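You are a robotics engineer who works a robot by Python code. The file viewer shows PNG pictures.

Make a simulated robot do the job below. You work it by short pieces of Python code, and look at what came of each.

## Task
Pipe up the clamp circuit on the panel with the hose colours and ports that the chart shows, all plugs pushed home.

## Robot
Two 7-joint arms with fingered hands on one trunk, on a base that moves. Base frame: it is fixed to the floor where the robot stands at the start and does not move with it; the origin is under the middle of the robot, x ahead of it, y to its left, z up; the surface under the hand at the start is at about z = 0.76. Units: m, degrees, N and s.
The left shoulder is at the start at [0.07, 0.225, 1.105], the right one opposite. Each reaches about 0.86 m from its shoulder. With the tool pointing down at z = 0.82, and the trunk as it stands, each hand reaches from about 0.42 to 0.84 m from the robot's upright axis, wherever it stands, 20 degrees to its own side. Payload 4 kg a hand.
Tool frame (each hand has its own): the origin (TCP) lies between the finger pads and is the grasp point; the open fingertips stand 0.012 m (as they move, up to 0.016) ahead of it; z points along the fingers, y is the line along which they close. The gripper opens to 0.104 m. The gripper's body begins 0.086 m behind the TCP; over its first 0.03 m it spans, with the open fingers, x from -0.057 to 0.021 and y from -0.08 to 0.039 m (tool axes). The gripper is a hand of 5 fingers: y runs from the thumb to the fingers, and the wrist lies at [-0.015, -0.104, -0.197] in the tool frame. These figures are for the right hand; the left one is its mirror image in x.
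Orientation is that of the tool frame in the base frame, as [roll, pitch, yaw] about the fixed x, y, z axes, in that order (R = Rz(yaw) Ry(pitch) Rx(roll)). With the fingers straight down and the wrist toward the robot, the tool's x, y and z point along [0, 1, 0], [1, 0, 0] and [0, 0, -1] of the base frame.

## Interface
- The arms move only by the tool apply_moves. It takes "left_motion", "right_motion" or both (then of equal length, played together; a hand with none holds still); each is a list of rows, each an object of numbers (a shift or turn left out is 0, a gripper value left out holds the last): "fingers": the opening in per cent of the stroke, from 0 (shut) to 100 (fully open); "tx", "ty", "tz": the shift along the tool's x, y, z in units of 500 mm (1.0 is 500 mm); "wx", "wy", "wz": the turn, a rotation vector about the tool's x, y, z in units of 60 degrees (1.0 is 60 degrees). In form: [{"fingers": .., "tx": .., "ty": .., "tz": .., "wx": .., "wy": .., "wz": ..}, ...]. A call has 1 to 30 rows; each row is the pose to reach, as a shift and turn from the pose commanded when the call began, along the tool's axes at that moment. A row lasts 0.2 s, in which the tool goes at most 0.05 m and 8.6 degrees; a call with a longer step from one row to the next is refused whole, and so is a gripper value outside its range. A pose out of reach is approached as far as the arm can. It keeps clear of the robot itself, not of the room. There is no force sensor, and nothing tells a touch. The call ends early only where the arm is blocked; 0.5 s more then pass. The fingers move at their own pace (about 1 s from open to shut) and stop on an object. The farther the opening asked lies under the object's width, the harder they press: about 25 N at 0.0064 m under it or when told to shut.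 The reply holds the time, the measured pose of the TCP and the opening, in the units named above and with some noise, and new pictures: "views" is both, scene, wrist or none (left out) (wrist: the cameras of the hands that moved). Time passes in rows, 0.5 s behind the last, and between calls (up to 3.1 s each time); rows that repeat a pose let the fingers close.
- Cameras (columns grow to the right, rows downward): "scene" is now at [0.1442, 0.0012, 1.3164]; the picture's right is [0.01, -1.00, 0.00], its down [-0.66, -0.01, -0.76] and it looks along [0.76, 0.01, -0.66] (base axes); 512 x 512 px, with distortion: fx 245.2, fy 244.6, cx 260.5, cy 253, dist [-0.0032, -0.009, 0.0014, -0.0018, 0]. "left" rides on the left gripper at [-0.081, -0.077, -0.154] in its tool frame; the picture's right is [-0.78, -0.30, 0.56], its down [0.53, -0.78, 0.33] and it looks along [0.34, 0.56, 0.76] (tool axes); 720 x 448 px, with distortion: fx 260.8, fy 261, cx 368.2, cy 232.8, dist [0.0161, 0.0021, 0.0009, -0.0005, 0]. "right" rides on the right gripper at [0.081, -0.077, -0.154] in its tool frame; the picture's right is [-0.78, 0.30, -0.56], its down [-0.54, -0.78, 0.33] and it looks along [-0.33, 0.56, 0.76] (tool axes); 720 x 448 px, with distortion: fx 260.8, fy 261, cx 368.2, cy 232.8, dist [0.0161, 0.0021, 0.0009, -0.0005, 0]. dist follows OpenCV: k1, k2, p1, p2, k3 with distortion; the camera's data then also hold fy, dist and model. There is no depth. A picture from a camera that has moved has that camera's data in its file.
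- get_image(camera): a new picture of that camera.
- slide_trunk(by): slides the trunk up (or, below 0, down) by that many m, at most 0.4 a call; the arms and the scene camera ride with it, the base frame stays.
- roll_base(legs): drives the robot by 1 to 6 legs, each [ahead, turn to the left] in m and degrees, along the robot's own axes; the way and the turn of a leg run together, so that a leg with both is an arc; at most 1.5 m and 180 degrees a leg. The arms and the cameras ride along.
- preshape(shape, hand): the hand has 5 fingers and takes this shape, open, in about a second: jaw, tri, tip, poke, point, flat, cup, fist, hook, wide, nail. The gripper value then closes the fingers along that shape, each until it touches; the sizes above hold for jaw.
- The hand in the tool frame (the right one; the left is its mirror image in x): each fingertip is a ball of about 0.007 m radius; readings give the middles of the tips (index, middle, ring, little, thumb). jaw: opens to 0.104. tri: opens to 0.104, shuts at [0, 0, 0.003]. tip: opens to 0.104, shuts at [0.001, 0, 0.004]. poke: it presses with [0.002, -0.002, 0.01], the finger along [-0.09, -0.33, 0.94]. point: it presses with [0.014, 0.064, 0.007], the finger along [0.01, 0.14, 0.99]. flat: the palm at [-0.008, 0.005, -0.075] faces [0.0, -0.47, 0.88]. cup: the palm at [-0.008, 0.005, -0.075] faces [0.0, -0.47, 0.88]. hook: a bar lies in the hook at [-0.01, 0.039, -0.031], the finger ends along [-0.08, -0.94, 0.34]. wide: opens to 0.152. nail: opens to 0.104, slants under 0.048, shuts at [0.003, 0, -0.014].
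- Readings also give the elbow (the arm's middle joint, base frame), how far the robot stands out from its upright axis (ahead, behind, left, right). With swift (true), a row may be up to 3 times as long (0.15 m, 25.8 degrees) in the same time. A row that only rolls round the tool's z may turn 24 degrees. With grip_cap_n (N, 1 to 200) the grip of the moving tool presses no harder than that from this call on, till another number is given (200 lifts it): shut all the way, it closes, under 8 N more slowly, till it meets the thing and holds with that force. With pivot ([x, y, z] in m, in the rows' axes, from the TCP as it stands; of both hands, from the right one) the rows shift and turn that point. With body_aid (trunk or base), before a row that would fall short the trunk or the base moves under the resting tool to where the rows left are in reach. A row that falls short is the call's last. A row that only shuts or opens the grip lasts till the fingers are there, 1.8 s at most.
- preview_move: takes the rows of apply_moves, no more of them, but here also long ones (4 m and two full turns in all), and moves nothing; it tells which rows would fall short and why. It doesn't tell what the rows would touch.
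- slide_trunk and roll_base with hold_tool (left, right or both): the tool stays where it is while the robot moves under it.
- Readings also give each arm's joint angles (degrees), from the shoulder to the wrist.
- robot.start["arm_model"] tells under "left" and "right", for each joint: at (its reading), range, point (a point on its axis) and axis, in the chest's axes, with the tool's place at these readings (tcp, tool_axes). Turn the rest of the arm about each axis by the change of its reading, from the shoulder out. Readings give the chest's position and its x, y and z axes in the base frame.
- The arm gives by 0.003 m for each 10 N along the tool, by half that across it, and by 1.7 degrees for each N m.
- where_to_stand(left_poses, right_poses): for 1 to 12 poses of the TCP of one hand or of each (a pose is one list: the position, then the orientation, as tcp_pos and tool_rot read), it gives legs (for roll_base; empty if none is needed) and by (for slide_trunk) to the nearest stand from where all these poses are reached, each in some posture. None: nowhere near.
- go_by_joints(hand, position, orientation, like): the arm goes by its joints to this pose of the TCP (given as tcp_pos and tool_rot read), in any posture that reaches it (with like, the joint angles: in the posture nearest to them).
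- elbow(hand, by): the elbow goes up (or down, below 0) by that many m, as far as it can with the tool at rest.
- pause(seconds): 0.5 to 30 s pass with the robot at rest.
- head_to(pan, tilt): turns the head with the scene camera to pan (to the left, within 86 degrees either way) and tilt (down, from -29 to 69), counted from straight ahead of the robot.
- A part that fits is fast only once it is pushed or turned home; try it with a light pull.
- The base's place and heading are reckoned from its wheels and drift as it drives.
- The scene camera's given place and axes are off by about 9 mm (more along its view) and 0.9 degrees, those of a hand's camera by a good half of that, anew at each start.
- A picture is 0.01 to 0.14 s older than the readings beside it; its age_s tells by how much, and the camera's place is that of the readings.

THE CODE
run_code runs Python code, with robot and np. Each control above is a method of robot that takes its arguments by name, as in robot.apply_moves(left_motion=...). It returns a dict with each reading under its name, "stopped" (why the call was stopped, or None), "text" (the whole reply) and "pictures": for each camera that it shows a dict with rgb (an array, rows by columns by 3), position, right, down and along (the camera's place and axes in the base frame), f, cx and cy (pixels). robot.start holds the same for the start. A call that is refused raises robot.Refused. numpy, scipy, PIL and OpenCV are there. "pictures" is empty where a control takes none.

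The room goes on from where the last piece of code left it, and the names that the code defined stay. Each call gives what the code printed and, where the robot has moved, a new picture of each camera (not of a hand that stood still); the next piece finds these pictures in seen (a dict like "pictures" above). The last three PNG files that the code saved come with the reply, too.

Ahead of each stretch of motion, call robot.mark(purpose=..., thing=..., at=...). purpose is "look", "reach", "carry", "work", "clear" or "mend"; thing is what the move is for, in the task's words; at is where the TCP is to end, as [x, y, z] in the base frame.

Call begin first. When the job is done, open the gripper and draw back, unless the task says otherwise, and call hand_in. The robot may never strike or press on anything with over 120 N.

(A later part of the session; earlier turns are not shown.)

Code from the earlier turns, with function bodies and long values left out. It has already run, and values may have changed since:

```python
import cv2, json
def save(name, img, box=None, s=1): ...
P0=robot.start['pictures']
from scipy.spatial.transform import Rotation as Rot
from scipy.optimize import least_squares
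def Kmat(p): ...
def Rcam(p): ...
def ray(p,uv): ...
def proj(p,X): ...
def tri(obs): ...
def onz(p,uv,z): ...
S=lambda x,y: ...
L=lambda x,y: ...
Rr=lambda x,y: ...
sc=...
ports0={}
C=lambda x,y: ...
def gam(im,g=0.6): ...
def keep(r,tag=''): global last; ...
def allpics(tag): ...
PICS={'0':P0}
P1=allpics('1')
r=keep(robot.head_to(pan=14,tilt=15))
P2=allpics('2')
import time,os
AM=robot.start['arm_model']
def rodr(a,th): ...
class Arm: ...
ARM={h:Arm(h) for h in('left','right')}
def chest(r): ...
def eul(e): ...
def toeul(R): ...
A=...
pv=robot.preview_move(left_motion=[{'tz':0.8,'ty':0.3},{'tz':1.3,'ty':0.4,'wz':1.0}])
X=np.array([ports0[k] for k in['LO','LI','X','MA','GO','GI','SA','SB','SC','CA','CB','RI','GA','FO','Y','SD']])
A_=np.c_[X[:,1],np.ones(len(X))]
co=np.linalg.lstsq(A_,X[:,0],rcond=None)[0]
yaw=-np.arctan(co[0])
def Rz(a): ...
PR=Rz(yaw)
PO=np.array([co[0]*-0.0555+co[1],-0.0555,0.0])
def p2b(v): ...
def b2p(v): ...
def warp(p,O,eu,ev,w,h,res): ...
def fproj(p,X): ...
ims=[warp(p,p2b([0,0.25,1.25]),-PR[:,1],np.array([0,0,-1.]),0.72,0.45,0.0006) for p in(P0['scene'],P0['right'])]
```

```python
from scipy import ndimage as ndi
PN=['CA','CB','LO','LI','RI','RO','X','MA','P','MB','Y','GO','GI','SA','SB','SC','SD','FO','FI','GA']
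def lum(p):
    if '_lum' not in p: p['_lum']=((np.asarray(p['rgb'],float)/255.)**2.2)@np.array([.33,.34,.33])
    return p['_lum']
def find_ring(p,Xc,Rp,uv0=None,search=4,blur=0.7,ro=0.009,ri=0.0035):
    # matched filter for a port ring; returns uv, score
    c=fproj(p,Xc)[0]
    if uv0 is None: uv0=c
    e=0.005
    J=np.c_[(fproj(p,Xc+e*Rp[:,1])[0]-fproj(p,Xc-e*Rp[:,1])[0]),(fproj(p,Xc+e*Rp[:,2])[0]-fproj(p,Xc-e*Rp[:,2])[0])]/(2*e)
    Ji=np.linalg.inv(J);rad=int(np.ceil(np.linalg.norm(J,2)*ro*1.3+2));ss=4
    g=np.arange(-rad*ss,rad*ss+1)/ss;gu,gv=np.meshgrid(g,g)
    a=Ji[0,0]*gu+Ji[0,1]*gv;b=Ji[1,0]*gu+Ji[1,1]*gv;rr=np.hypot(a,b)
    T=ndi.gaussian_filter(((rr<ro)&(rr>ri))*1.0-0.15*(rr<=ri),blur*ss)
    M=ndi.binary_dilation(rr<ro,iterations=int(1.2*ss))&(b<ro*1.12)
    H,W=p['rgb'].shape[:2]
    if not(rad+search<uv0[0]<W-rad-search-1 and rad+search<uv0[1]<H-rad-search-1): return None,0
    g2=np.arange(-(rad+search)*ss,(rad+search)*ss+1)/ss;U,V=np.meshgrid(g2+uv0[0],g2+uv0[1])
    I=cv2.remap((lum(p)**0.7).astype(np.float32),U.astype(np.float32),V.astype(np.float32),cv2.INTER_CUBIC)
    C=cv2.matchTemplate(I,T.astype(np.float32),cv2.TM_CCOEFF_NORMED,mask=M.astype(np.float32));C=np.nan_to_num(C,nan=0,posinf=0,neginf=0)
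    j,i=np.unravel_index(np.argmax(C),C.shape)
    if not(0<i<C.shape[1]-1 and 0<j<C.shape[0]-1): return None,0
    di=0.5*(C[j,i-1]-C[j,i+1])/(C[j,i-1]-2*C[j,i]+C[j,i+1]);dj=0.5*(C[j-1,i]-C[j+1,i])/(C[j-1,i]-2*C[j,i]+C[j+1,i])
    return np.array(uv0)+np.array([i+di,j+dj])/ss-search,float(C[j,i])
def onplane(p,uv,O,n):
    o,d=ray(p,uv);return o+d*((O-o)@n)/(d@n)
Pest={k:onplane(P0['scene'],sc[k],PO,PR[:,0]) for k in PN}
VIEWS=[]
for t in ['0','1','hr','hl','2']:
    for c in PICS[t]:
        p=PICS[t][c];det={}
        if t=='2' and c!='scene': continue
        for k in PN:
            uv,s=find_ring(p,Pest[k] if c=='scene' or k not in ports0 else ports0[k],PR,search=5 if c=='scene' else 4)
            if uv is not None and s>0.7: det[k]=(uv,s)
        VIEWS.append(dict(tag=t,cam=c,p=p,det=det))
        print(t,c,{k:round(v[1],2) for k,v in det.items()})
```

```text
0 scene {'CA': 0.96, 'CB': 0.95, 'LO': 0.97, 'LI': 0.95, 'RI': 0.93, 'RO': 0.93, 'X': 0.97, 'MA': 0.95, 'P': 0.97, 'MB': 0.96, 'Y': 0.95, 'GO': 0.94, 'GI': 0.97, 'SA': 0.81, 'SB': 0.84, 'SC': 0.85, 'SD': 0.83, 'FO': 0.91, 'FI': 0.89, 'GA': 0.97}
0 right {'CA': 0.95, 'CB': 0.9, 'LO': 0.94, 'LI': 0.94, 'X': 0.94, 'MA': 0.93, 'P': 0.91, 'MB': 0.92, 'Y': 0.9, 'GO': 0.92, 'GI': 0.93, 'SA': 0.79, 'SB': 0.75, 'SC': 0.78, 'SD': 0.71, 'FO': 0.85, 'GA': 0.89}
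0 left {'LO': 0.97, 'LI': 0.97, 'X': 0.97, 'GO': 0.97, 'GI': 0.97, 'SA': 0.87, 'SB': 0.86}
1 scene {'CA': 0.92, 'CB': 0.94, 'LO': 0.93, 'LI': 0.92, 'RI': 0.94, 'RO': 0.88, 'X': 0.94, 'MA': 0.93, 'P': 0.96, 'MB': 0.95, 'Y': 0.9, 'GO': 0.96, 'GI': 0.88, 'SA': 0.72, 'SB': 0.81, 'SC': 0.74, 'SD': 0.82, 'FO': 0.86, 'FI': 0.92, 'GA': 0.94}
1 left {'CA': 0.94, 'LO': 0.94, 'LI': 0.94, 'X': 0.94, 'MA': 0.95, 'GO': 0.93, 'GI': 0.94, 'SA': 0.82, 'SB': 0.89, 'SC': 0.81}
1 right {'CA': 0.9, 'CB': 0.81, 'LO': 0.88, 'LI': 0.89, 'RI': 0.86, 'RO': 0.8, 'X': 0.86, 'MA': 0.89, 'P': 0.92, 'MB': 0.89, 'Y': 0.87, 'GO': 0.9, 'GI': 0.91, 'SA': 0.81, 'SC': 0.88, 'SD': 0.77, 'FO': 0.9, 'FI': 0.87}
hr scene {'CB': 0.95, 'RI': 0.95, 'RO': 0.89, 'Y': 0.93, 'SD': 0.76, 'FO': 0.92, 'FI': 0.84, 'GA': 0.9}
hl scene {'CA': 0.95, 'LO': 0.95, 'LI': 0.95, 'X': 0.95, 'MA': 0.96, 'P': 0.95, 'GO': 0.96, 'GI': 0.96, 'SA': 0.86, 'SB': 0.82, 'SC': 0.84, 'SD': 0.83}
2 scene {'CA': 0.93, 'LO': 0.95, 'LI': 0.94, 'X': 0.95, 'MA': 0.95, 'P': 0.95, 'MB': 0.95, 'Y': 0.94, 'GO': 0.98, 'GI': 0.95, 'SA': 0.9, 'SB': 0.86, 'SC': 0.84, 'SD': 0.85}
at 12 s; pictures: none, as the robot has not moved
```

```python
BOX={'CA':0,'CB':0,'LO':1,'LI':1,'RI':2,'RO':2,'X':3,'MA':3,'P':3,'MB':3,'Y':3,'GO':4,'GI':4,'SA':5,'SB':5,'SC':5,'SD':5,'FO':6,'FI':6,'GA':7}
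CI={'scene':0,'left':1,'right':2}
def corr(p,m,v=None):
    R=Rcam(p);R=Rot.from_matrix(R).as_matrix();pos=np.array(p['position'],float)
    if v is not None: pos=pos+v[:3];R=Rot.from_rotvec(v[3:]).as_matrix()@R
    pos=pos+R@m[:3];R=R@Rot.from_rotvec(m[3:]).as_matrix()
    q=dict(p);q.update(position=pos,right=R[:,0],down=R[:,1],along=R[:,2]);return q
def unpack(x,nv):
    return x[:18].reshape(3,6),x[18:23],x[23:43],x[43:51],x[51:51+6*nv].reshape(nv,6)
def res(x,free=False):
    m,pp,t,z,v=unpack(x,len(VIEWS))
    R=Rot.from_euler('xyz',[pp[3],pp[4],pp[2]]).as_matrix();O=np.array([pp[0],pp[1],1.0])
    out=[(m[0]/np.array([.005,.005,.008,.009,.009,.009])),(m[1:]/np.array([.003,.003,.004,.005,.005,.005])).ravel(),(v/np.array([.001]*3+[.0012]*3)).ravel(),[t[6]/1e-5],pp[3:]/(0.1 if free else 1e-4)]
    for V,vi in zip(VIEWS,v):
        ks=list(V['det']);q=corr(V['p'],m[CI[V['cam']]],vi)
        Xs=np.array([[0,t[PN.index(k)],z[BOX[k]]-1] for k in ks])@R.T+O
        w=np.array([0.15 if V['det'][k][1]>0.88 else 0.25 for k in ks])[:,None]
        out.append(((fproj(q,Xs)-np.array([V['det'][k][0] for k in ks]))/w).ravel())
    return np.concatenate(out)
x0=np.r_[np.zeros(18),PO[0],PO[1],yaw,0,0,[b2p(Pest[k])[1] for k in PN],1.145,1.063,1.05,.975,.9,.863,.88,.97,np.zeros(6*len(VIEWS))]
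for free in(True,False):
    s=least_squares(res,x0,args=(free,),loss='soft_l1',f_scale=2,x_scale=0.001)
    m,pp,t,z,v=unpack(s.x,len(VIEWS))
    print('cost',s.cost,len(s.fun),'rms',np.sqrt(np.mean(s.fun**2)));print(m[:,:3]*1000,np.degrees(m[:,3:]));print(pp[:2],np.degrees(pp[2:]));print(dict(zip(PN,t.round(4))),z)
cov=np.linalg.inv(s.jac.T@s.jac);print(np.sqrt(np.diag(cov))[:51])
```

```text
cost 53.597620648002014 327 rms 0.930110515010435
[[ 0.9429 -0.688  -0.5684]
 [-3.823   1.961   1.004 ]
 [ 2.4897  1.1608  4.6716]] [[-0.6189  0.2388 -0.819 ]
 [-0.6545  0.0059 -0.4737]
 [-0.2372  0.1588  0.4799]]
[ 0.6986 -0.059 ] [-14.6455   0.0245  -0.0467]
{'CA': np.float64(0.0238), 'CB': np.float64(-0.1563), 'LO': np.float64(0.1297), 'LI': np.float64(0.0778), 'RI': np.float64(-0.2301), 'RO': np.float64(-0.2821), 'X': np.float64(0.0), 'MA': np.float64(-0.0482), 'P': np.float64(-0.0961), 'MB': np.float64(-0.1439), 'Y': np.float64(-0.192), 'GO': np.float64(0.1599), 'GI': np.float64(0.1079), 'SA': np.float64(-0.0239), 'SB': np.float64(-0.0719), 'SC': np.float64(-0.1199), 'SD': np.float64(-0.168), 'FO': np.float64(-0.2699), 'FI': np.float64(-0.3218), 'GA': np.float64(-0.3908)} [1.139  1.049  1.049  0.9642 0.8793 0.8492 0.8793 0.9743]
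cost 53.65031169296338 327 rms 0.9301873740240947
[[ 0.9177 -0.6934 -0.5373]
 [-4.0057  1.9809  1.1847]
 [ 2.4861  1.067   4.7061]] [[-0.6296  0.2396 -0.8229]
 [-0.6593  0.0384 -0.4665]
 [-0.2682  0.1425  0.4763]]
[ 0.6983 -0.0589] [-14.6609   0.      -0.    ]
{'CA': np.float64(0.0237), 'CB': np.float64(-0.1563), 'LO': np.float64(0.1296), 'LI': np.float64(0.0777), 'RI': np.float64(-0.23), 'RO': np.float64(-0.282), 'X': np.float64(-0.0), 'MA': np.float64(-0.0482), 'P': np.float64(-0.0961), 'MB': np.float64(-0.1438), 'Y': np.float64(-0.1919), 'GO': np.float64(0.1599), 'GI': np.float64(0.1078), 'SA': np.float64(-0.0239), 'SB': np.float64(-0.0718), 'SC': np.float64(-0.1198), 'SD': np.float64(-0.1679), 'FO': np.float64(-0.2697), 'FI': np.float64(-0.3215), 'GA': np.float64(-0.3906)} [1.1389 1.049  1.049  0.9642 0.8795 0.8494 0.8795 0.9743]
[0.0014 0.0017 0.0016 0.0013 0.0022 0.0018 0.0019 0.0018 0.0022 0.0025 0.0017 0.0024 0.0018 0.0017 0.0023 0.0019 0.0014 0.0025 0.0024 0.0018 0.003  0.0001
 0.0001 0.0002 0.0006 0.0005 0.0003 0.0009 0.0011 0.     0.0002 0.0004 0.0006 0.0007 0.0006 0.0005 0.0002 0.0003 0.0005 0.0007 0.001  0.0013 0.0015 0.0026
 0.0028 0.0028 0.0031 0.0033 0.0034 0.0034 0.0031]
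at 12 s; pictures: none, as the robot has not moved
```

```python
MOUNT={c:m[i].copy() for c,i in CI.items()}
PT=dict(CA=.024,CB=-.156,LO=.130,LI=.078,RI=-.230,RO=-.282,X=0,MA=-.048,P=-.096,MB=-.144,Y=-.192,GO=.160,GI=.108,SA=-.024,SB=-.072,SC=-.120,SD=-.168,FO=-.270,FI=-.322,GA=-.391)
DZ=[.290,.200,.200,.115,.030,0,.030,.125];Z0=0.8492
PR=Rz(pp[2]);PO=np.array([pp[0],pp[1],0.])
def port(k): return np.array([0,PT[k],Z0+DZ[BOX[k]]])
def cc(p,cam): return corr(p,MOUNT[cam])
Q0={c:cc(P0[c],c) for c in P0};Q1={c:cc(P1[c],c) for c in P1}
def T(obs):
    X,e=tri(obs);return b2p(X),e
for n,a,b in [('B1 near',C(185,508),L(227,970)),('R1 near',C(378,635),L(460,985)),('B2 near',C(475,660),L(555,970)),('R1 far',C(757,186),L(339,502)),('B2 far',C(820,195),L(398,474)),('B1 far',C(522,118),L(108,585)),('Y1 l',C(270,284),L(96,802)),('Y2 l',C(424,351),L(252,783)),('B4 l',C(558,248),L(254,656))]:
    print(n,*T([(Q0['scene'],a),(Q0['left'],b)]))
for n,a,b in [('Y1 r',Rr(45,680),L(577,662)),('B3 l',Rr(213,658),L(589,598)),('B4 r',Rr(556,812),L(845,451)),('R2 l',Rr(505,874),L(895,493)),('R3 l',Rr(692,868),L(987,367))]:
    print(n,*T([(Q0['right'],a),(Q0['left'],b)]))
S25=lambda x,y:((x+.5)/2.5-.5,(y+.5)/2.5-.5);H2=lambda x,y:((x+.5)/2-.5,(y+.5)/2-.5)
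print('chart TL',*T([(Q0['scene'],A(101,68)),(Q0['left'],L(692,610)),(Q1['scene'],S25(464,778)),(Q1['left'],H2(1120,493))]))
print('chart BL',*T([(Q0['scene'],A(64,624)),(Q0['left'],L(797,1003)),(Q1['scene'],S25(441,1039))]))
print('chart TR',*T([(Q0['scene'],A(1094,275)),(Q1['scene'],S25(928,896))]))
print('chart BR',*T([(Q0['scene'],A(903,899)),(Q1['scene'],S25(851,1177))]))
print('base back left',*T([(Q1['right'],H2(87,592)),(Q0['left'],L(666,715))]))
print('panel TL',*T([(Q0['scene'],S(44,50)),(Q1['scene'],S25(510,455)),(Q1['left'],H2(909,186)),(Q1['right'],H2(245,85))]))
print('panel TR',*T([(Q1['scene'],S25(1189,555)),(Q1['right'],H2(914,742))]))
ZT=0.765
for uv in [(0,356),(150,413),(365,484),(460,265),(511,368),(130,203)]: print(uv,b2p(onz(Q0['scene'],uv,ZT)))
print('base back right',b2p(onz(Q1['right'],H2(430,834),ZT+.004)), 'robot',b2p([0,0,0]))
def top(p,z,x0=0.3,y0=0.85,w=1.45,h=0.85,res=0.001): return warp(p,p2b([x0,y0,z]),-PR[:,1],-PR[:,0],w,h,res)
save('a.png',gam(np.vstack([top(Q0['left'],0.773),top(Q1['right'],0.773)]),0.7))
```

```text
B1 near [-0.3488  0.5442  0.7657] [0.001, 0.001]
R1 near [-0.3847  0.3589  0.7659] [0.0008, 0.0008]
B2 near [-0.3823  0.2945  0.7664] [0.0001, 0.0001]
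R1 far [0.0634 0.3525 0.7682] [0.0019, 0.0019]
B2 far [0.0684 0.2937 0.766 ] [0.0006, 0.0006]
B1 far [0.0916 0.6248 0.7692] [0.0008, 0.0008]
Y1 l [-0.1641  0.6669  0.766 ] [0.0011, 0.0011]
Y2 l [-0.1927  0.4906  0.7703] [0.0012, 0.0012]
B4 l [-0.0685  0.4646  0.7741] [0.0002, 0.0002]
Y1 r [-0.1693  0.2133  0.7718] [0.0001, 0.0001]
B3 l [-0.1212  0.1897  0.7711] [0.0003, 0.0003]
B4 r [-0.0763  0.0188  0.7735] [0.0002, 0.0002]
R2 l [-0.1173  0.0089  0.7706] [0.0004, 0.0004]
R3 l [-0.0509 -0.0621  0.7702] [0.0006, 0.0006]
Traceback (most recent call last):
  File "code13", line 16, in <module>
    print('chart TL',*T([(Q0['scene'],A(101,68)),(Q0['left'],L(692,610)),(Q1['scene'],S25(464,778)),(Q1['left'],H2(1120,493))]))
                                      ~^^^^^^^^
TypeError: 'numpy.ndarray' object is not callable
at 12 s; pictures: none, as the robot has not moved
```

```python
A4=lambda x,y:(140+(x+.5)/4-.5,230+(y+.5)/4-.5)
print('chart TL',*T([(Q0['scene'],A4(101,68)),(Q0['left'],L(692,610)),(Q1['scene'],S25(464,778)),(Q1['left'],H2(1120,493))]))
print('chart BL',*T([(Q0['scene'],A4(64,624)),(Q0['left'],L(797,1003)),(Q1['scene'],S25(441,1039))]))
print('chart TR',*T([(Q0['scene'],A4(1094,275)),(Q1['scene'],S25(928,896))]))
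print('chart BR',*T([(Q0['scene'],A4(903,899)),(Q1['scene'],S25(851,1177))]))
print('base back left',*T([(Q1['right'],H2(87,592)),(Q0['left'],L(666,715))]))
print('panel TL',*T([(Q0['scene'],S(44,50)),(Q1['scene'],S25(510,455)),(Q1['left'],H2(909,186)),(Q1['right'],H2(245,85))]))
print('panel TR',*T([(Q1['scene'],S25(1189,555)),(Q1['right'],H2(914,742))]))
ZT=0.76
for uv in [(0,356),(150,413),(365,484),(460,265),(511,368),(130,203)]: print(uv,b2p(onz(Q0['scene'],uv,ZT)))
print('base back right',b2p(onz(Q1['right'],H2(430,834),ZT+.004)), 'robot',b2p([0,0,0]))
def top(p,z,x0=0.3,y0=0.85,w=1.45,h=0.85,res=0.001): return warp(p,p2b([x0,y0,z]),-PR[:,1],-PR[:,0],w,h,res)
save('a.png',gam(np.vstack([top(Q0['left'],0.769),top(Q1['right'],0.769)]),0.7))
```

```text
chart TL [-0.2657  0.1747  1.0259] [0.0011, 0.0011, 0.0012, 0.0014]
chart BL [-0.4175  0.1738  0.7677] [0.0002, 0.0005, 0.0006]
chart TR [-0.2635 -0.2462  1.023 ] [0.0012, 0.0012]
chart BR [-0.4106 -0.2531  0.7441] [0.0004, 0.0004]
base back left [-0.2249  0.1739  0.7645] [0.0003, 0.0003]
panel TL [0.0446 0.2517 1.2009] [0.0018, 0.0016, 0.0033, 0.0017]
panel TR [ 0.0406 -0.442   1.2039] [0.0009, 0.0009]
(0, 356) [-0.4625  0.5596  0.76  ]
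(150, 413) [-0.463  0.159  0.76 ]
(365, 484) [-0.4567 -0.2473  0.76  ]
(460, 265) [ 0.1891 -0.573   0.76  ]
(511, 368) [-0.1626 -0.5831  0.76  ]
(130, 203) [0.2108 0.7196 0.76  ]
base back right [-0.2253 -0.2438  0.764 ] robot [-0.6905 -0.1197  0.    ]
at 12 s; pictures: a.png
```

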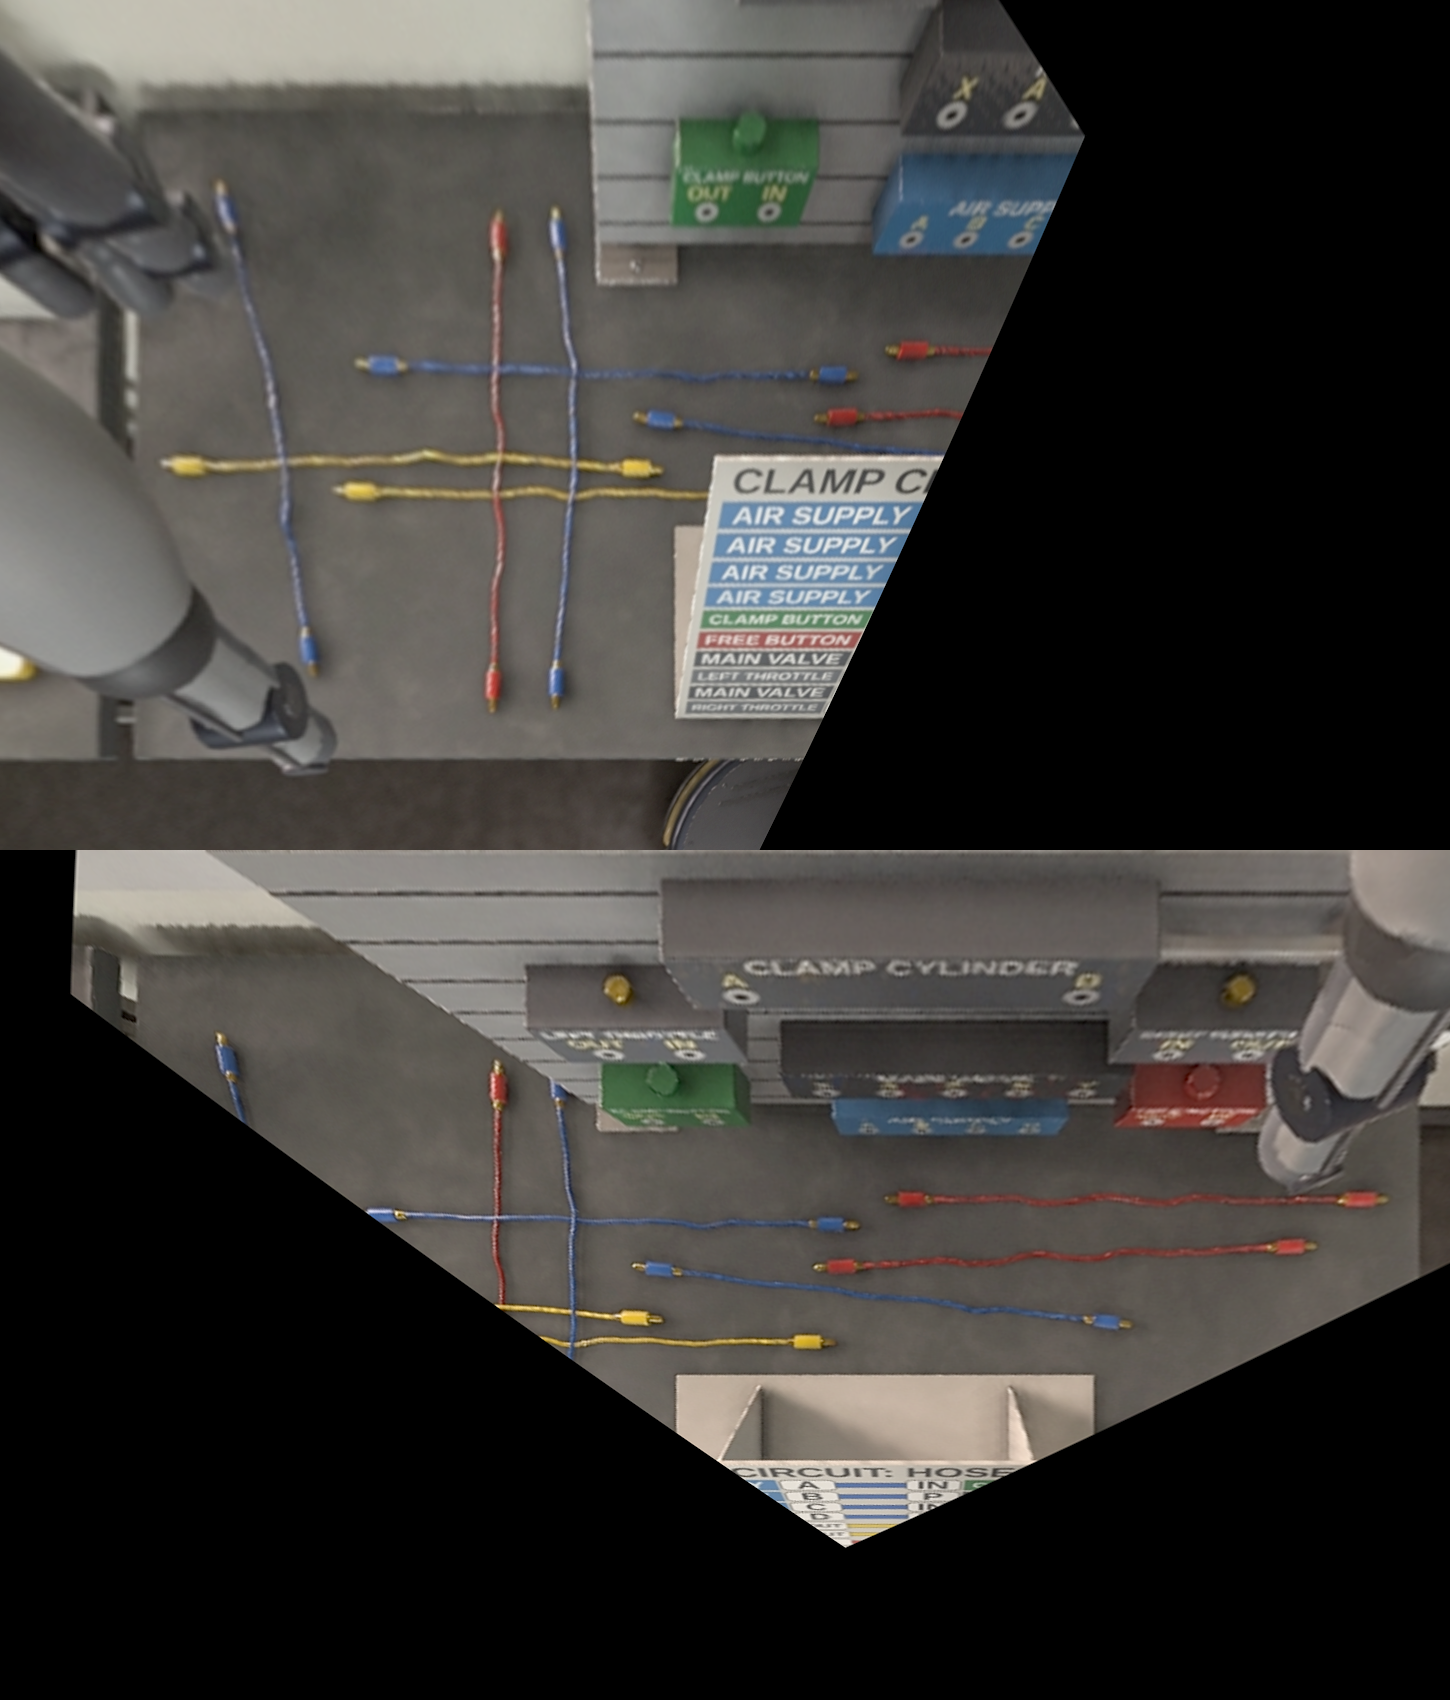

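```python
SG={'left':1,'right':-1}
def Rx_(a): c,s=np.cos(a),np.sin(a);return np.array([[1,0,0],[0,c,-s],[0,s,c]])
def Ry_(a): c,s=np.cos(a),np.sin(a);return np.array([[c,0,s],[0,1,0],[-s,0,c]])
def Rz(a): c,s=np.cos(a),np.sin(a);return np.array([[c,-s,0],[s,c,0],[0,0,1.]])
RT0=Rot.from_matrix(np.array([[0,0.7987,-0.6017],[1,0,0],[0,-0.6017,-0.7987]])).as_matrix()
def WT(h): return RT0.T@(np.array([0.0698,SG[h]*.225,-0.6399])-np.array([0.0346,SG[h]*.21,-0.8602]))
RNG=ARM['left'].rng
def SH(h): return np.array([0.0698,SG[h]*.225,0.])
def fkc(h,q):
    s=SG[h];a=np.radians(q);Rs=Ry_(-a[0])@Rx_(s*a[1])@Rz(s*a[2]);E=SH(h)+Rs@np.array([.02,0,-.33])
    Re=Rs@Ry_(-a[3]);W=E+Re@np.array([-.02,0,-.31]);R=Re@Rz(a[4])@Ry_(-a[5])@Rz(a[6])@RT0
    return W-R@WT(h),R,E,W
PSI=np.radians(np.arange(-180,180,4.))
def ikall(h,p,R,psi=PSI):
    """chest frame; returns q (n,2,7), E (n,3), W or None"""
    s=SG[h];W=p+R@WT(h);w=W-SH(h);d=np.linalg.norm(w);l1=np.hypot(.02,.33);l2=np.hypot(.02,.31)
    c=(d*d-l1*l1-l2*l2)/(2*l1*l2)
    if c>0.9999: return None
    q4=np.arccos(max(c,-1))+np.arctan2(.02,.33)+np.arctan2(.02,.31)
    w0=np.array([.02,0,-.33])+Ry_(-q4)@np.array([-.02,0,-.31]);w0/=np.linalg.norm(w0)
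    e0=np.array([.02,0,-.33]);e0=e0-w0*(e0@w0);e0/=np.linalg.norm(e0);B0=np.c_[w0,e0,np.cross(w0,e0)]
    wn=w/d;dn=np.array([0,0,-1.]);dn=dn-wn*(dn@wn);dn/=np.linalg.norm(dn);on=s*np.cross(wn,dn)
    e=np.cos(psi)[:,None]*dn+np.sin(psi)[:,None]*on
    B=np.stack([np.broadcast_to(wn,e.shape),e,np.cross(wn,e)],2);Rs=B@B0.T
    a2=np.arcsin(np.clip(-Rs[:,1,2],-1,1));a1=np.arctan2(Rs[:,0,2],Rs[:,2,2]);a3=np.arctan2(Rs[:,1,0],Rs[:,1,1])
    E=SH(h)+Rs@np.array([.02,0,-.33])
    Rw=np.transpose(Rs@Ry_(-q4),(0,2,1))@(R@RT0.T)
    b=np.arccos(np.clip(Rw[:,2,2],-1,1));a=np.arctan2(Rw[:,1,2],Rw[:,0,2]);g=np.arctan2(Rw[:,2,1],-Rw[:,2,0])
    wrap=lambda x:(x+np.pi)%(2*np.pi)-np.pi
    q1=np.where(-a1<-2.2,-a1+2*np.pi,-a1)
    base=np.c_[q1,s*a2,s*a3,np.full(len(psi),q4)]
    q=np.stack([np.c_[base,a,-b,g],np.c_[base,wrap(a+np.pi),b,wrap(g+np.pi)]],1)
    return np.degrees(q),E,W
def margin(q): return np.minimum(q-RNG[:,0],RNG[:,1]-q)[...,[0,1,2,4,5,6]].min(-1)
for h in SG:
    q=np.array(last[h+'_joint angles']);p,R,E,W=fkc(h,q);print(p,ARM[h].fk(q)[0],WT(h))
    qq,EE,_=ikall(h,p,R);i=np.unravel_index(np.abs(qq-q).sum(-1).argmin(),qq.shape[:2]);print(np.degrees(PSI[i[0]]),i[1],qq[i],q)
# obstacles, panel frame: (centre, half size, R)
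def bx(x0,x1,y0,y1,z0,z1): return (np.array([x0+x1,y0+y1,z0+z1])/2,np.abs([x1-x0,y1-y0,z1-z0])/2,np.eye(3))
OBS={'table':bx(-.46,.2,-.57,2.0,.72,.76),'wall':bx(.19,.4,-3,3,0,3),'sill':bx(.15,.3,.42,3,.9,3),'panel':bx(.043,.09,-.445,.254,.76,1.205),
 'chartbase':bx(-.417,-.225,-.246,.175,.76,.766),'chart':(np.array([-.340,-.036,.895]),np.array([.005,.212,.152]),Ry_(np.radians(30.3))),
 'gus1':bx(-.36,-.27,.085,.092,.76,.86),'gus2':bx(-.36,-.27,-.166,-.158,.76,.86),
 'cyl':bx(0,.044,-.30,.052,1.122,1.18),'lt':bx(0,.044,.048,.16,1.032,1.105),'rt':bx(0,.044,-.315,-.2,1.032,1.105),'mv':bx(0,.044,-.22,.028,.947,1.005),
 'gb':bx(0,.044,.08,.188,.862,.935),'sup':bx(0,.044,-.196,.004,.832,.89),'fb':bx(0,.044,-.35,-.242,.862,.935),'ga':bx(0,.044,-.428,-.354,.957,1.075),
 'foot1':bx(.015,.11,.172,.254,.76,.772),'foot2':bx(.015,.11,-.445,-.365,.76,.772),'other':bx(-.1,.19,.76,1.2,.76,1.08)}
def hand_sph(h,w=0.03):
    a=np.array([0,.6017,.7987]);W=WT('right');cam=np.array([.081,-.077,-.154])-0.015*np.array([-.33,.56,.76])
    S_=[[0,w/2+.007,.003,.007],[0,-w/2-.007,.003,.007],[.002,w/2+.013,-.016,.011],[.006,.036,-.04,.012],[.012,.036,-.08,.013],
       [0,-w/2-.013,-.025,.013],[0,-.036,-.06,.016],[0,-.04,-.09,.022],
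       [-.01,.03,-.033,.01],[-.009,.005,-.031,.01],[-.027,.029,-.038,.01],[-.026,.003,-.039,.01],[-.042,.025,-.05,.01],[-.038,.002,-.047,.01],
       [-.012,.012,-.09,.03],[-.04,.015,-.085,.019],[-.015,-.022,-.105,.038],[*(W+.1*a),.04],[*(W+.05*a),.04],[*W,.045],[*cam,.028],[*(cam*.6+.4*(W+.04*a)),.018]]
    S_=np.array(S_)
    if h=='left': S_[:,0]*=-1
    return S_
def sdist(P,r,obs=None,skip=()):
    obs=obs or OBS;best=np.full(P.shape[:-1],9.);who=np.zeros(P.shape[:-1],int);names=[k for k in obs if k not in skip]
    for i,k in enumerate(names):
        c,hs,R=obs[k];d=np.abs((P-c)@R)-hs;dd=np.linalg.norm(np.maximum(d,0),axis=-1)+np.minimum(d.max(-1),0)-r
        who=np.where(dd<best,i,who);best=np.minimum(best,dd)
    return best,who,names
def hand_clear(h,p,R,w=0.03,obs=None,first=2):
    S_=hand_sph(h,w)[first:];d,who,n=sdist(S_[:,:3]@R.T+p,S_[:,3],obs);i=d.argmin();return d[i],n[who[i]],i+first
FR=np.linspace(0.1,1,8)
def arm_pts(S,E,W):
    E=np.atleast_2d(E)
    P=np.concatenate([W+FR[None,:,None]*(E-W)[:,None,:],S+np.array([.3,.55,.8])[None,:,None]*(E-S)[:,None,:]],1)
    return P,np.r_[0.038+0.012*FR,[.055]*3]
def stand_T(st): return np.array([st[0],st[1],st[3]]),Rz(np.radians(st[2]))
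def feas(h,p,R,st,obs=None):
    """panel-frame pose -> q(n,2,7), joint margin(n,2), arm clearance(n), elbow(n,3)"""
    c,Rc=stand_T(st);s=ikall(h,(p-c)@Rc,Rc.T@R)
    if s is None: return None
    q,E,W=s;Pc,r=arm_pts(SH(h),E,W);d,_,_=sdist(Pc@Rc.T+c,r,obs)
    body=(np.linalg.norm(np.maximum(np.abs(Pc[:,:8]-[0,0,-.25])-[.07,.1,.5],0),axis=-1)-.06-r[:8]).min(1)
    return q,margin(q),np.minimum(d.min(1),body),E@Rc.T+c
def grip_R(h,az,b=55,roll=0,el=0):
    """plug axis at azimuth az (deg, panel frame), angle b from tool z toward the index side; roll>0 brings the wrist over the plug"""
    b=np.radians(b);u=np.array([1.,0,0]);z=np.array([np.cos(b),0,-np.sin(b)]);ix=np.array([np.sin(b),0,np.cos(b)])
    x=ix if h=='right' else -ix;R=np.c_[x,np.cross(z,x),z]
    return Rz(np.radians(az))@Ry_(-np.radians(el))@Rx_(-SG[h]*np.radians(roll))@R
for h in SG: print(h,grip_R(h,0)@WT(h),grip_R(h,0,roll=30)@WT(h))
for xx in (0.9,1.0,1.1):
    print(robot.where_to_stand(right_poses=[[*p2b([xx-.69,-.1,1.35]),180,0,75]])['text'])
```

```text
[0.4166 0.3559 0.159 ] [0.4165 0.3558 0.1591] [ 0.015  -0.1044 -0.1971]
52.0 0 [ 125.0833   63.0578  -62.5536   96.9      92.3318 -115.6314   34.2158] [ 125.7   63.2  -63.4   96.9   92.6 -115.3   34.2]
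[ 0.3818 -0.3414  0.4119] [ 0.5882 -0.1618  0.1034] [-0.015  -0.1044 -0.1971]
72.0 1 [ 110.1993   30.4411  -64.4679   80.7    -107.7203  103.896  -135.2315] [ 110.1   30.4  -64.3   80.7 -107.6  103.8 -135.2]
left [-0.1254 -0.1044  0.1529] [-0.1254 -0.014   0.1846]
right [-0.1254  0.1044  0.1529] [-0.1254  0.014   0.1846]
legs: [[0.225, 0.0]]
by: 0.1
legs: [[0.0, 18.4], [0.2372, 0.0], [0.0, 11.6]]
by: 0.1
legs: [[0.0, 18.4], [0.2372, 0.0], [0.0, 11.6]]
by: 0.1
at 14 s; pictures: scene
```

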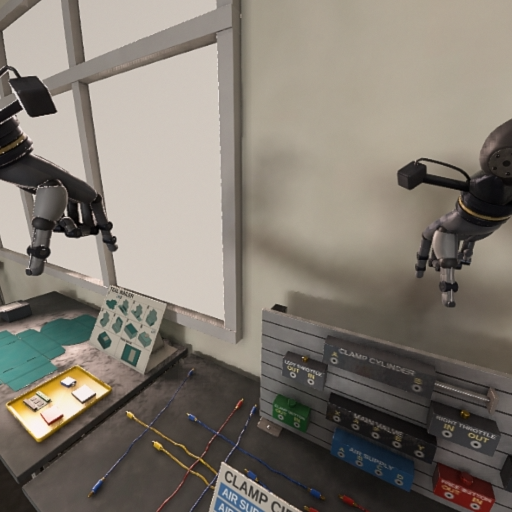

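```python
def fkc(h,q):
    s=SG[h];a=np.radians(q);Rs=Ry_(-a[0])@Rx_(s*a[1])@Rz(s*a[2]);E=SH(h)+Rs@np.array([.02,0,-.33])
    Re=Rs@Ry_(-a[3]);W=E+Re@np.array([-.02,0,-.31]);R=Re@Rz(s*a[4])@Ry_(-a[5])@Rz(s*a[6])@RT0
    return W-R@WT(h),R,E,W
_ik=ikall
def ikall(h,p,R,psi=PSI):
    s=_ik(h,p,R,psi)
    if s is None: return None
    s[0][...,4]*=SG[h];s[0][...,6]*=SG[h];return s
h='right';q=np.array(last[h+'_joint angles']);p,R,E,W=fkc(h,q);print(p,ARM[h].fk(q)[0]);qq,EE,_=ikall(h,p,R);i=np.unravel_index(np.abs(qq-q).sum(-1).argmin(),qq.shape[:2]);print(np.degrees(PSI[i[0]]),qq[i])
def summ(h,p,R,st,cl=0.015,mg=5):
    hc=hand_clear(h,p,R,0.02)
    f=feas(h,p,R,st)
    if f is None: return None
    q,m_,c,E=f;ok=(m_.max(1)>mg)&(c>cl)
    if not ok.any(): return None
    ps=np.degrees(PSI[ok]);return hc[0],ps.min(),ps.max(),c[ok].max(),q[0,0,3]
for st in [(-.69,-.12,14.66,1.30),(-.69,-.12,0,1.30),(-.62,-.10,0,1.30),(-.62,-.10,0,1.38)]:
    print(st)
    for h in SG:
        o=[]
        for k in PN:
            best=None
            for roll in(0,15,30,45):
                R=grip_R(h,0,55,roll);a=summ(h,port(k)-[.02,0,0],R,st);b=summ(h,port(k)-[.05,0,0],R,st)
                if a and b and min(a[0],b[0])>0.003:
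                    sc_=min(a[2],b[2])-max(a[1],b[1])
                    if best is None or sc_>best[0]: best=(sc_,roll,max(a[1],b[1]),min(a[3],b[3]),a[4])
            o.append(k+':-' if best is None else '%s:r%d ps%d c%.0f e%d'%(k,best[1],best[2],best[3]*1000,best[4]))
        print(' ',h,' | '.join(o))
```

```text
[ 0.5882 -0.1617  0.1034] [ 0.5882 -0.1618  0.1034]
72.0 [ 110.1993   30.4411  -64.4679   80.7    -107.4798  103.7039 -135.1687]
(-0.69, -0.12, 14.66, 1.3)
  left CA:r45 ps0 c192 e73 | CB:r45 ps48 c185 e55 | LO:r30 ps-12 c159 e73 | LI:r45 ps-12 c157 e72 | RI:- | RO:- | X:r45 ps-4 c117 e64 | MA:r45 ps4 c117 e61 | P:r45 ps16 c116 e56 | MB:r45 ps36 c114 e48 | Y:- | GO:r45 ps52 c50 e53 | GI:r30 ps72 c50 e55 | SA:r30 ps96 c30 e39 | SB:r45 ps100 c28 e38 | SC:- | SD:- | FO:- | FI:- | GA:-
  right CA:r45 ps44 c184 e78 | CB:r45 ps52 c184 e100 | LO:r45 ps20 c134 e50 | LI:r45 ps8 c133 e65 | RI:r0 ps-16 c122 e92 | RO:r0 ps-20 c123 e96 | X:r45 ps-8 c117 e75 | MA:r30 ps-8 c117 e75 | P:r30 ps-12 c117 e82 | MB:r45 ps-20 c119 e93 | Y:r30 ps-20 c119 e93 | GO:- | GI:r45 ps52 c52 e34 | SA:r30 ps72 c43 e55 | SB:r30 ps76 c44 e64 | SC:r15 ps80 c41 e63 | SD:r45 ps76 c44 e81 | FO:r45 ps0 c81 e89 | FI:r45 ps-132 c116 e89 | GA:r45 ps-140 c155 e96
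(-0.69, -0.12, 0, 1.3)
  left CA:r0 ps0 c169 e81 | CB:r45 ps28 c187 e76 | LO:r45 ps-32 c176 e89 | LI:r15 ps-16 c135 e87 | RI:r45 ps16 c137 e63 | RO:r45 ps40 c134 e50 | X:r30 ps-16 c123 e81 | MA:r45 ps-16 c121 e80 | P:r30 ps-4 c121 e71 | MB:r45 ps-4 c121 e71 | Y:r45 ps4 c120 e63 | GO:r45 ps-132 c54 e72 | GI:r45 ps72 c51 e74 | SA:r30 ps88 c40 e64 | SB:r30 ps84 c40 e58 | SC:r30 ps84 c39 e51 | SD:r30 ps84 c36 e39 | FO:- | FI:- | GA:-
  right CA:r45 ps36 c183 e57 | CB:r45 ps36 c188 e84 | LO:- | LI:- | RI:r30 ps-12 c139 e85 | RO:r15 ps-12 c135 e85 | X:r45 ps20 c118 e54 | MA:r45 ps4 c120 e63 | P:r45 ps-4 c121 e71 | MB:r30 ps-4 c121 e71 | Y:r45 ps-16 c121 e80 | GO:- | GI:- | SA:r45 ps84 c35 e39 | SB:r30 ps84 c36 e39 | SC:r30 ps84 c39 e51 | SD:r30 ps84 c40 e58 | FO:r45 ps-8 c78 e74 | FI:r45 ps-28 c114 e75 | GA:r45 ps-32 c156 e83
(-0.62, -0.1, 0, 1.3)
  left CA:r45 ps52 c189 e107 | CB:r45 ps56 c183 e91 | LO:r0 ps-12 c123 e103 | LI:r0 ps-8 c122 e99 | RI:r45 ps16 c133 e78 | RO:r45 ps44 c130 e67 | X:r30 ps48 c118 e97 | MA:r30 ps48 c116 e92 | P:r30 ps48 c116 e87 | MB:r30 ps44 c115 e79 | Y:r30 ps16 c116 e71 | GO:r45 ps44 c60 e91 | GI:r45 ps68 c56 e92 | SA:r15 ps80 c43 e74 | SB:r30 ps76 c47 e76 | SC:r15 ps76 c41 e58 | SD:r30 ps72 c45 e60 | FO:r45 ps56 c55 e52 | FI:- | GA:-
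  right CA:r45 ps48 c181 e80 | CB:r45 ps52 c187 e103 | LO:- | LI:r45 ps44 c130 e68 | RI:r0 ps-4 c122 e95 | RO:r0 ps-8 c122 e100 | X:r30 ps16 c116 e69 | MA:r30 ps40 c115 e78 | P:r45 ps36 c117 e91 | MB:r45 ps28 c118 e96 | Y:r45 ps12 c120 e99 | GO:- | GI:- | SA:r30 ps72 c44 e58 | SB:r30 ps72 c46 e67 | SC:r30 ps76 c47 e75 | SD:r45 ps72 c46 e84 | FO:r45 ps-4 c83 e92 | FI:r45 ps-8 c118 e92 | GA:r45 ps-32 c154 e100
(-0.62, -0.1, 0, 1.38)
  left CA:r0 ps-4 c166 e94 | CB:r45 ps4 c186 e90 | LO:r45 ps-24 c174 e102 | LI:r45 ps-12 c154 e102 | RI:r45 ps12 c132 e73 | RO:r45 ps48 c129 e61 | X:r0 ps0 c102 e74 | MA:r0 ps0 c101 e66 | P:r15 ps0 c118 e69 | MB:r30 ps0 c118 e70 | Y:r45 ps0 c118 e70 | GO:r45 ps40 c61 e78 | GI:r30 ps56 c61 e80 | SA:r45 ps72 c45 e70 | SB:r30 ps72 c46 e60 | SC:r45 ps68 c44 e59 | SD:r45 ps64 c43 e51 | FO:- | FI:- | GA:-
  right CA:r45 ps16 c184 e79 | CB:r45 ps28 c186 e102 | LO:- | LI:r45 ps48 c129 e62 | RI:r15 ps-4 c128 e95 | RO:r45 ps-12 c139 e102 | X:r45 ps0 c118 e68 | MA:r30 ps0 c118 e69 | P:r15 ps0 c118 e67 | MB:r0 ps0 c101 e65 | Y:r0 ps0 c102 e73 | GO:- | GI:- | SA:r45 ps64 c43 e49 | SB:r45 ps68 c44 e58 | SC:r45 ps68 c45 e65 | SD:r45 ps68 c45 e69 | FO:r45 ps0 c83 e80 | FI:r30 ps-4 c86 e80 | GA:r45 ps-32 c154 e92
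at 14 s; pictures: none, as the robot has not moved
```

```python
PL={'B1n':(-.349,.544,-170),'B1f':(.092,.625,10),'R1n':(-.385,.359,180),'R1f':(.063,.3525,0),'B2n':(-.382,.2945,180),'B2f':(.068,.294,0),'Y1l':(-.164,.667,90),'Y1r':(-.169,.213,-90),'Y2l':(-.193,.49,90),'Y2r':(-.192,.043,-90),'B4l':(-.067,.465,90),'B4r':(-.075,.019,-90),'B3l':(-.119,.19,85),'B3r':(-.173,-.257,-95),'R2l':(-.117,.009,90),'R2r':(-.097,-.44,-90),'R3l':(-.05,-.062,90),'R3r':(-.05,-.51,-90)}
OBSnt={k:v for k,v in OBS.items() if k!='table'}
def pick_opts(h,x,y,az,st,b=58,rolls=(0,12,-12,22),cl=0.015):
    out=[]
    for roll in rolls:
        R=grip_R(h,az,b,roll);p=np.array([x,y,.771])
        hc=hand_clear(h,p,R,0.04,OBSnt)[0]
        if hc<0.008: continue
        f=feas(h,p,R,st)
        if f is None: continue
        q,m_,c,E=f;ok=(m_.max(1)>5)&(c>cl)&(np.abs(np.degrees(PSI)-50)<100)
        if ok.any() and q[0,0,3]>22:
            ps=np.degrees(PSI[ok]);out.append((roll,ps.min(),ps.max(),min(hc,c[ok].max()),q[0,0,3]))
    return out
for st in [(-.69,-.12,14.66,1.15),(-.62,-.10,14.66,1.30),(-.62,-.10,14.66,1.18),(-.62,-.10,-10,1.25),(-.62,.15,0,1.25)]:
    print(st)
    for h in SG:
        o=[]
        for k,(x,y,az) in PL.items():
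            a=pick_opts(h,x,y,az,st)
            if a: o.append('%s:r%d ps%d..%d c%.0f e%d'%(k,a[0][0],a[0][1],a[0][2],a[0][3]*1000,a[0][4]))
        print(' ',h,' | '.join(o))
```

```text
(-0.69, -0.12, 14.66, 1.15)
  left R1n:r0 ps80..136 c134 e56 | B2n:r0 ps72..132 c70 e69 | Y1r:r0 ps-24..132 c36 e82 | Y2l:r22 ps-48..140 c134 e40
  right B3r:r0 ps104..136 c16 e58 | R2l:r22 ps112..136 c34 e84 | R2r:r22 ps80..132 c19 e72 | R3l:r-12 ps44..119 c16 e91
(-0.62, -0.1, 14.66, 1.3)
  left R1n:r0 ps56..148 c134 e48 | B2n:r0 ps48..144 c70 e61 | Y1r:r0 ps-40..140 c36 e73 | Y2l:r22 ps-48..144 c139 e39 | B4r:r22 ps124..128 c19 e46 | B3l:r22 ps119..132 c25 e34
  right B3l:r22 ps100..128 c26 e45 | B3r:r0 ps72..136 c16 e52 | R2l:r12 ps96..119 c32 e82 | R2r:r22 ps0..140 c19 e67 | R3l:r-12 ps72..132 c16 e79
(-0.62, -0.1, 14.66, 1.18)
  left B1n:r22 ps-48..148 c167 e23 | R1n:r0 ps76..136 c134 e73 | R1f:r12 ps20..140 c26 e37 | B2n:r0 ps68..132 c70 e84 | Y1r:r0 ps-16..128 c36 e95 | Y2l:r0 ps-24..140 c116 e33 | B4r:r22 ps116..136 c19 e70 | B3l:r12 ps128..136 c18 e48
  right B3l:r12 ps100..132 c20 e74 | B3r:r0 ps92..132 c16 e77 | R2l:r0 ps112..124 c17 e105 | R2r:r22 ps80..128 c19 e87 | R3l:r-12 ps36..124 c16 e102
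(-0.62, -0.1, -10, 1.25)
  left B1n:r22 ps-48..148 c167 e25 | R1n:r0 ps72..148 c134 e73 | R1f:r12 ps24..144 c26 e59 | B2n:r0 ps68..148 c70 e85 | Y1r:r0 ps-4..144 c36 e96 | Y2l:r0 ps4..148 c132 e52 | B4l:r22 ps56..148 c74 e41 | B4r:r0 ps132..132 c16 e94 | B3l:r12 ps88..136 c18 e70 | B3r:r22 ps104..128 c22 e86 | R2l:r22 ps84..132 c35 e63
  right B3r:r12 ps116..132 c10 e42 | R2l:r22 ps124..128 c19 e61 | R2r:r22 ps-12..136 c19 e45
(-0.62, 0.15, 0, 1.25)
  left B1n:r0 ps56..144 c133 e76 | R1n:r0 ps36..132 c134 e101 | R1f:r12 ps-28..136 c26 e54 | B2n:r0 ps20..128 c70 e103 | Y1l:r0 ps-48..144 c80 e42 | Y1r:r0 ps0..124 c36 e104 | Y2l:r0 ps88..136 c132 e64 | B4l:r12 ps-48..140 c57 e28 | B4r:r0 ps24..128 c36 e70 | B3l:r22 ps84..119 c30 e34
  right Y2r:r0 ps108..132 c9 e43 | B3l:r22 ps108..132 c33 e83 | B3r:r0 ps116..140 c16 e52 | R2l:r22 ps124..132 c24 e86 | R2r:r22 ps108..148 c19 e35
at 14 s; pictures: none, as the robot has not moved
```

```python
def ok_pose(h,p,R,st,cl=0.022):
    f=feas(h,p,R,st)
    if f is None: return False
    q,m_,c,E=f;ok=(m_.max(1)>6)&(c>cl)&(np.abs(np.degrees(PSI)-40)<75)
    return ok.sum()>=3 and q[0,0,3]>28
picks=[('left',k) for k in['B2n','R1n','Y1r','Y2l','B1n','B4l','B4r']]+[('right',k) for k in['B3r','R2r']]
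ins=[('left',k) for k in['GI','GO','SA','SB','SC','SD','MB','LI','LO','CB','Y']]+[('right',k) for k in['SA','SB','P','FI','GA','X','FO','RI','RO','CA','MA']]
for y in(-0.1,-0.02,0.06,0.14):
    for hd in(-15,0,12):
        bad=[]
        for h,k in picks:
            x_,y_,az=PL[k]
            if not any(ok_pose(h,np.array([x_,y_,.771]),grip_R(h,az,56,8),(-.62,y,hd,z)) for z in(1.15,1.22,1.30,1.37)): bad.append(h[0]+':'+k)
        for h,k in ins:
            if not any(ok_pose(h,port(k)-[.045,0,0],grip_R(h,0,58,r_),(-.62,y,hd,z)) for z in(1.25,1.35) for r_ in(15,30)): bad.append(h[0]+'>'+k)
        print(y,hd,bad)
```

```text
-0.1 -15 ['l:B1n', 'r:B3r', 'r:R2r', 'r>SA', 'r>X', 'r>CA']
-0.1 0 ['l:B1n', 'l:B4l', 'r:R2r']
-0.1 12 ['l:B1n', 'l:B4l', 'l:B4r', 'r:R2r', 'l>Y']
-0.02 -15 ['r:B3r', 'r:R2r']
-0.02 0 ['r:R2r']
-0.02 12 ['l:B4l', 'r:R2r', 'l>SC', 'l>SD', 'l>MB', 'l>CB', 'l>Y']
0.06 -15 ['r:B3r', 'r:R2r']
0.06 0 ['r:B3r', 'r:R2r', 'l>SC', 'l>SD', 'l>MB', 'l>CB', 'l>Y']
0.06 12 ['l:B4l', 'r:R2r', 'l>SA', 'l>SB', 'l>SC', 'l>SD', 'l>MB', 'l>CB', 'l>Y']
0.14 -15 ['r:B3r', 'r:R2r', 'l>SD', 'l>MB', 'l>CB', 'l>Y']
0.14 0 ['r:B3r', 'r:R2r', 'l>SA', 'l>SB', 'l>SC', 'l>SD', 'l>MB', 'l>CB', 'l>Y']
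0.14 12 ['l:B4l', 'r:R2r', 'l>SA', 'l>SB', 'l>SC', 'l>SD', 'l>MB', 'l>CB', 'l>Y']
at 14 s; pictures: none, as the robot has not moved
```

```python
tgt=np.array([-.625,-.02,0]);tb=p2b(tgt);x_,y_,hd=last['robot x, y, heading']
d=tb[:2]-[x_,y_];a1=np.degrees(np.arctan2(d[1],d[0]));legs=[[0,a1-hd],[float(np.linalg.norm(d)),0],[0,np.degrees(pp[2])-a1]]
print(legs)
robot.mark(purpose='reach',thing='hoses and panel',at=[0.60,0.30,1.46])
r=keep(robot.roll_base(legs=[[round(float(a),4),round(float(b),2)] for a,b in legs]));print(r['stopped'])
r=keep(robot.head_to(pan=0,tilt=42));print(r['text'])
P3=allpics('3')
```

```text
[[0, np.float64(42.41987660058753)], [0.1198143389038471, 0], [0, np.float64(-56.88078418643505)]]
None
time: 21.6
left_tcp_pos: [0.5822, 0.3179, 1.4624]
left_tool_rot: [180.0, 0.1, 75.2]
left_grip_width: 0.1015
left_shape: tip
left_fingertips: [[0.0001, 0.0557, 0.0026], [0.009, -0.0038, -0.0472], [0.0257, -0.0063, -0.0557], [0.0365, -0.0084, -0.0611], [0.0, -0.0607, 0.002]]
left_joint angles: [125.5, 63.2, -63.3, 97.0, 92.6, -115.3, 34.3]
left_elbow: [0.41, 0.5246, 1.4091]
right_tcp_pos: [0.6159, -0.2241, 1.4053]
right_tool_rot: [-179.9, 0.0, 75.2]
right_grip_width: 0.0978
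right_shape: tip
right_fingertips: [[0.0008, 0.058, 0.0021], [-0.0091, -0.0042, -0.047], [-0.025, -0.0072, -0.055], [-0.0358, -0.0091, -0.0607], [0.0005, -0.0598, 0.0023]]
right_joint angles: [110.1, 30.4, -64.3, 80.8, -107.5, 103.7, -135.1]
right_elbow: [0.3215, -0.3711, 1.4131]
trunk travel left (down, up): [-0.799, 0.141]
robot x, y, heading: [0.0906, 0.0836, -14.8]
stands out: [0.656, 0.27, 0.585, 0.456]
chest position: [0.0893, 0.082, 1.3041]
chest axes: [[0.9667, -0.2559, -0.0002], [0.2559, 0.9667, -0.0001], [0.0002, 0.0001, 1.0]]
head pan, tilt: [0.0, 42.1]
at 22 s; pictures: scene, right, left
```

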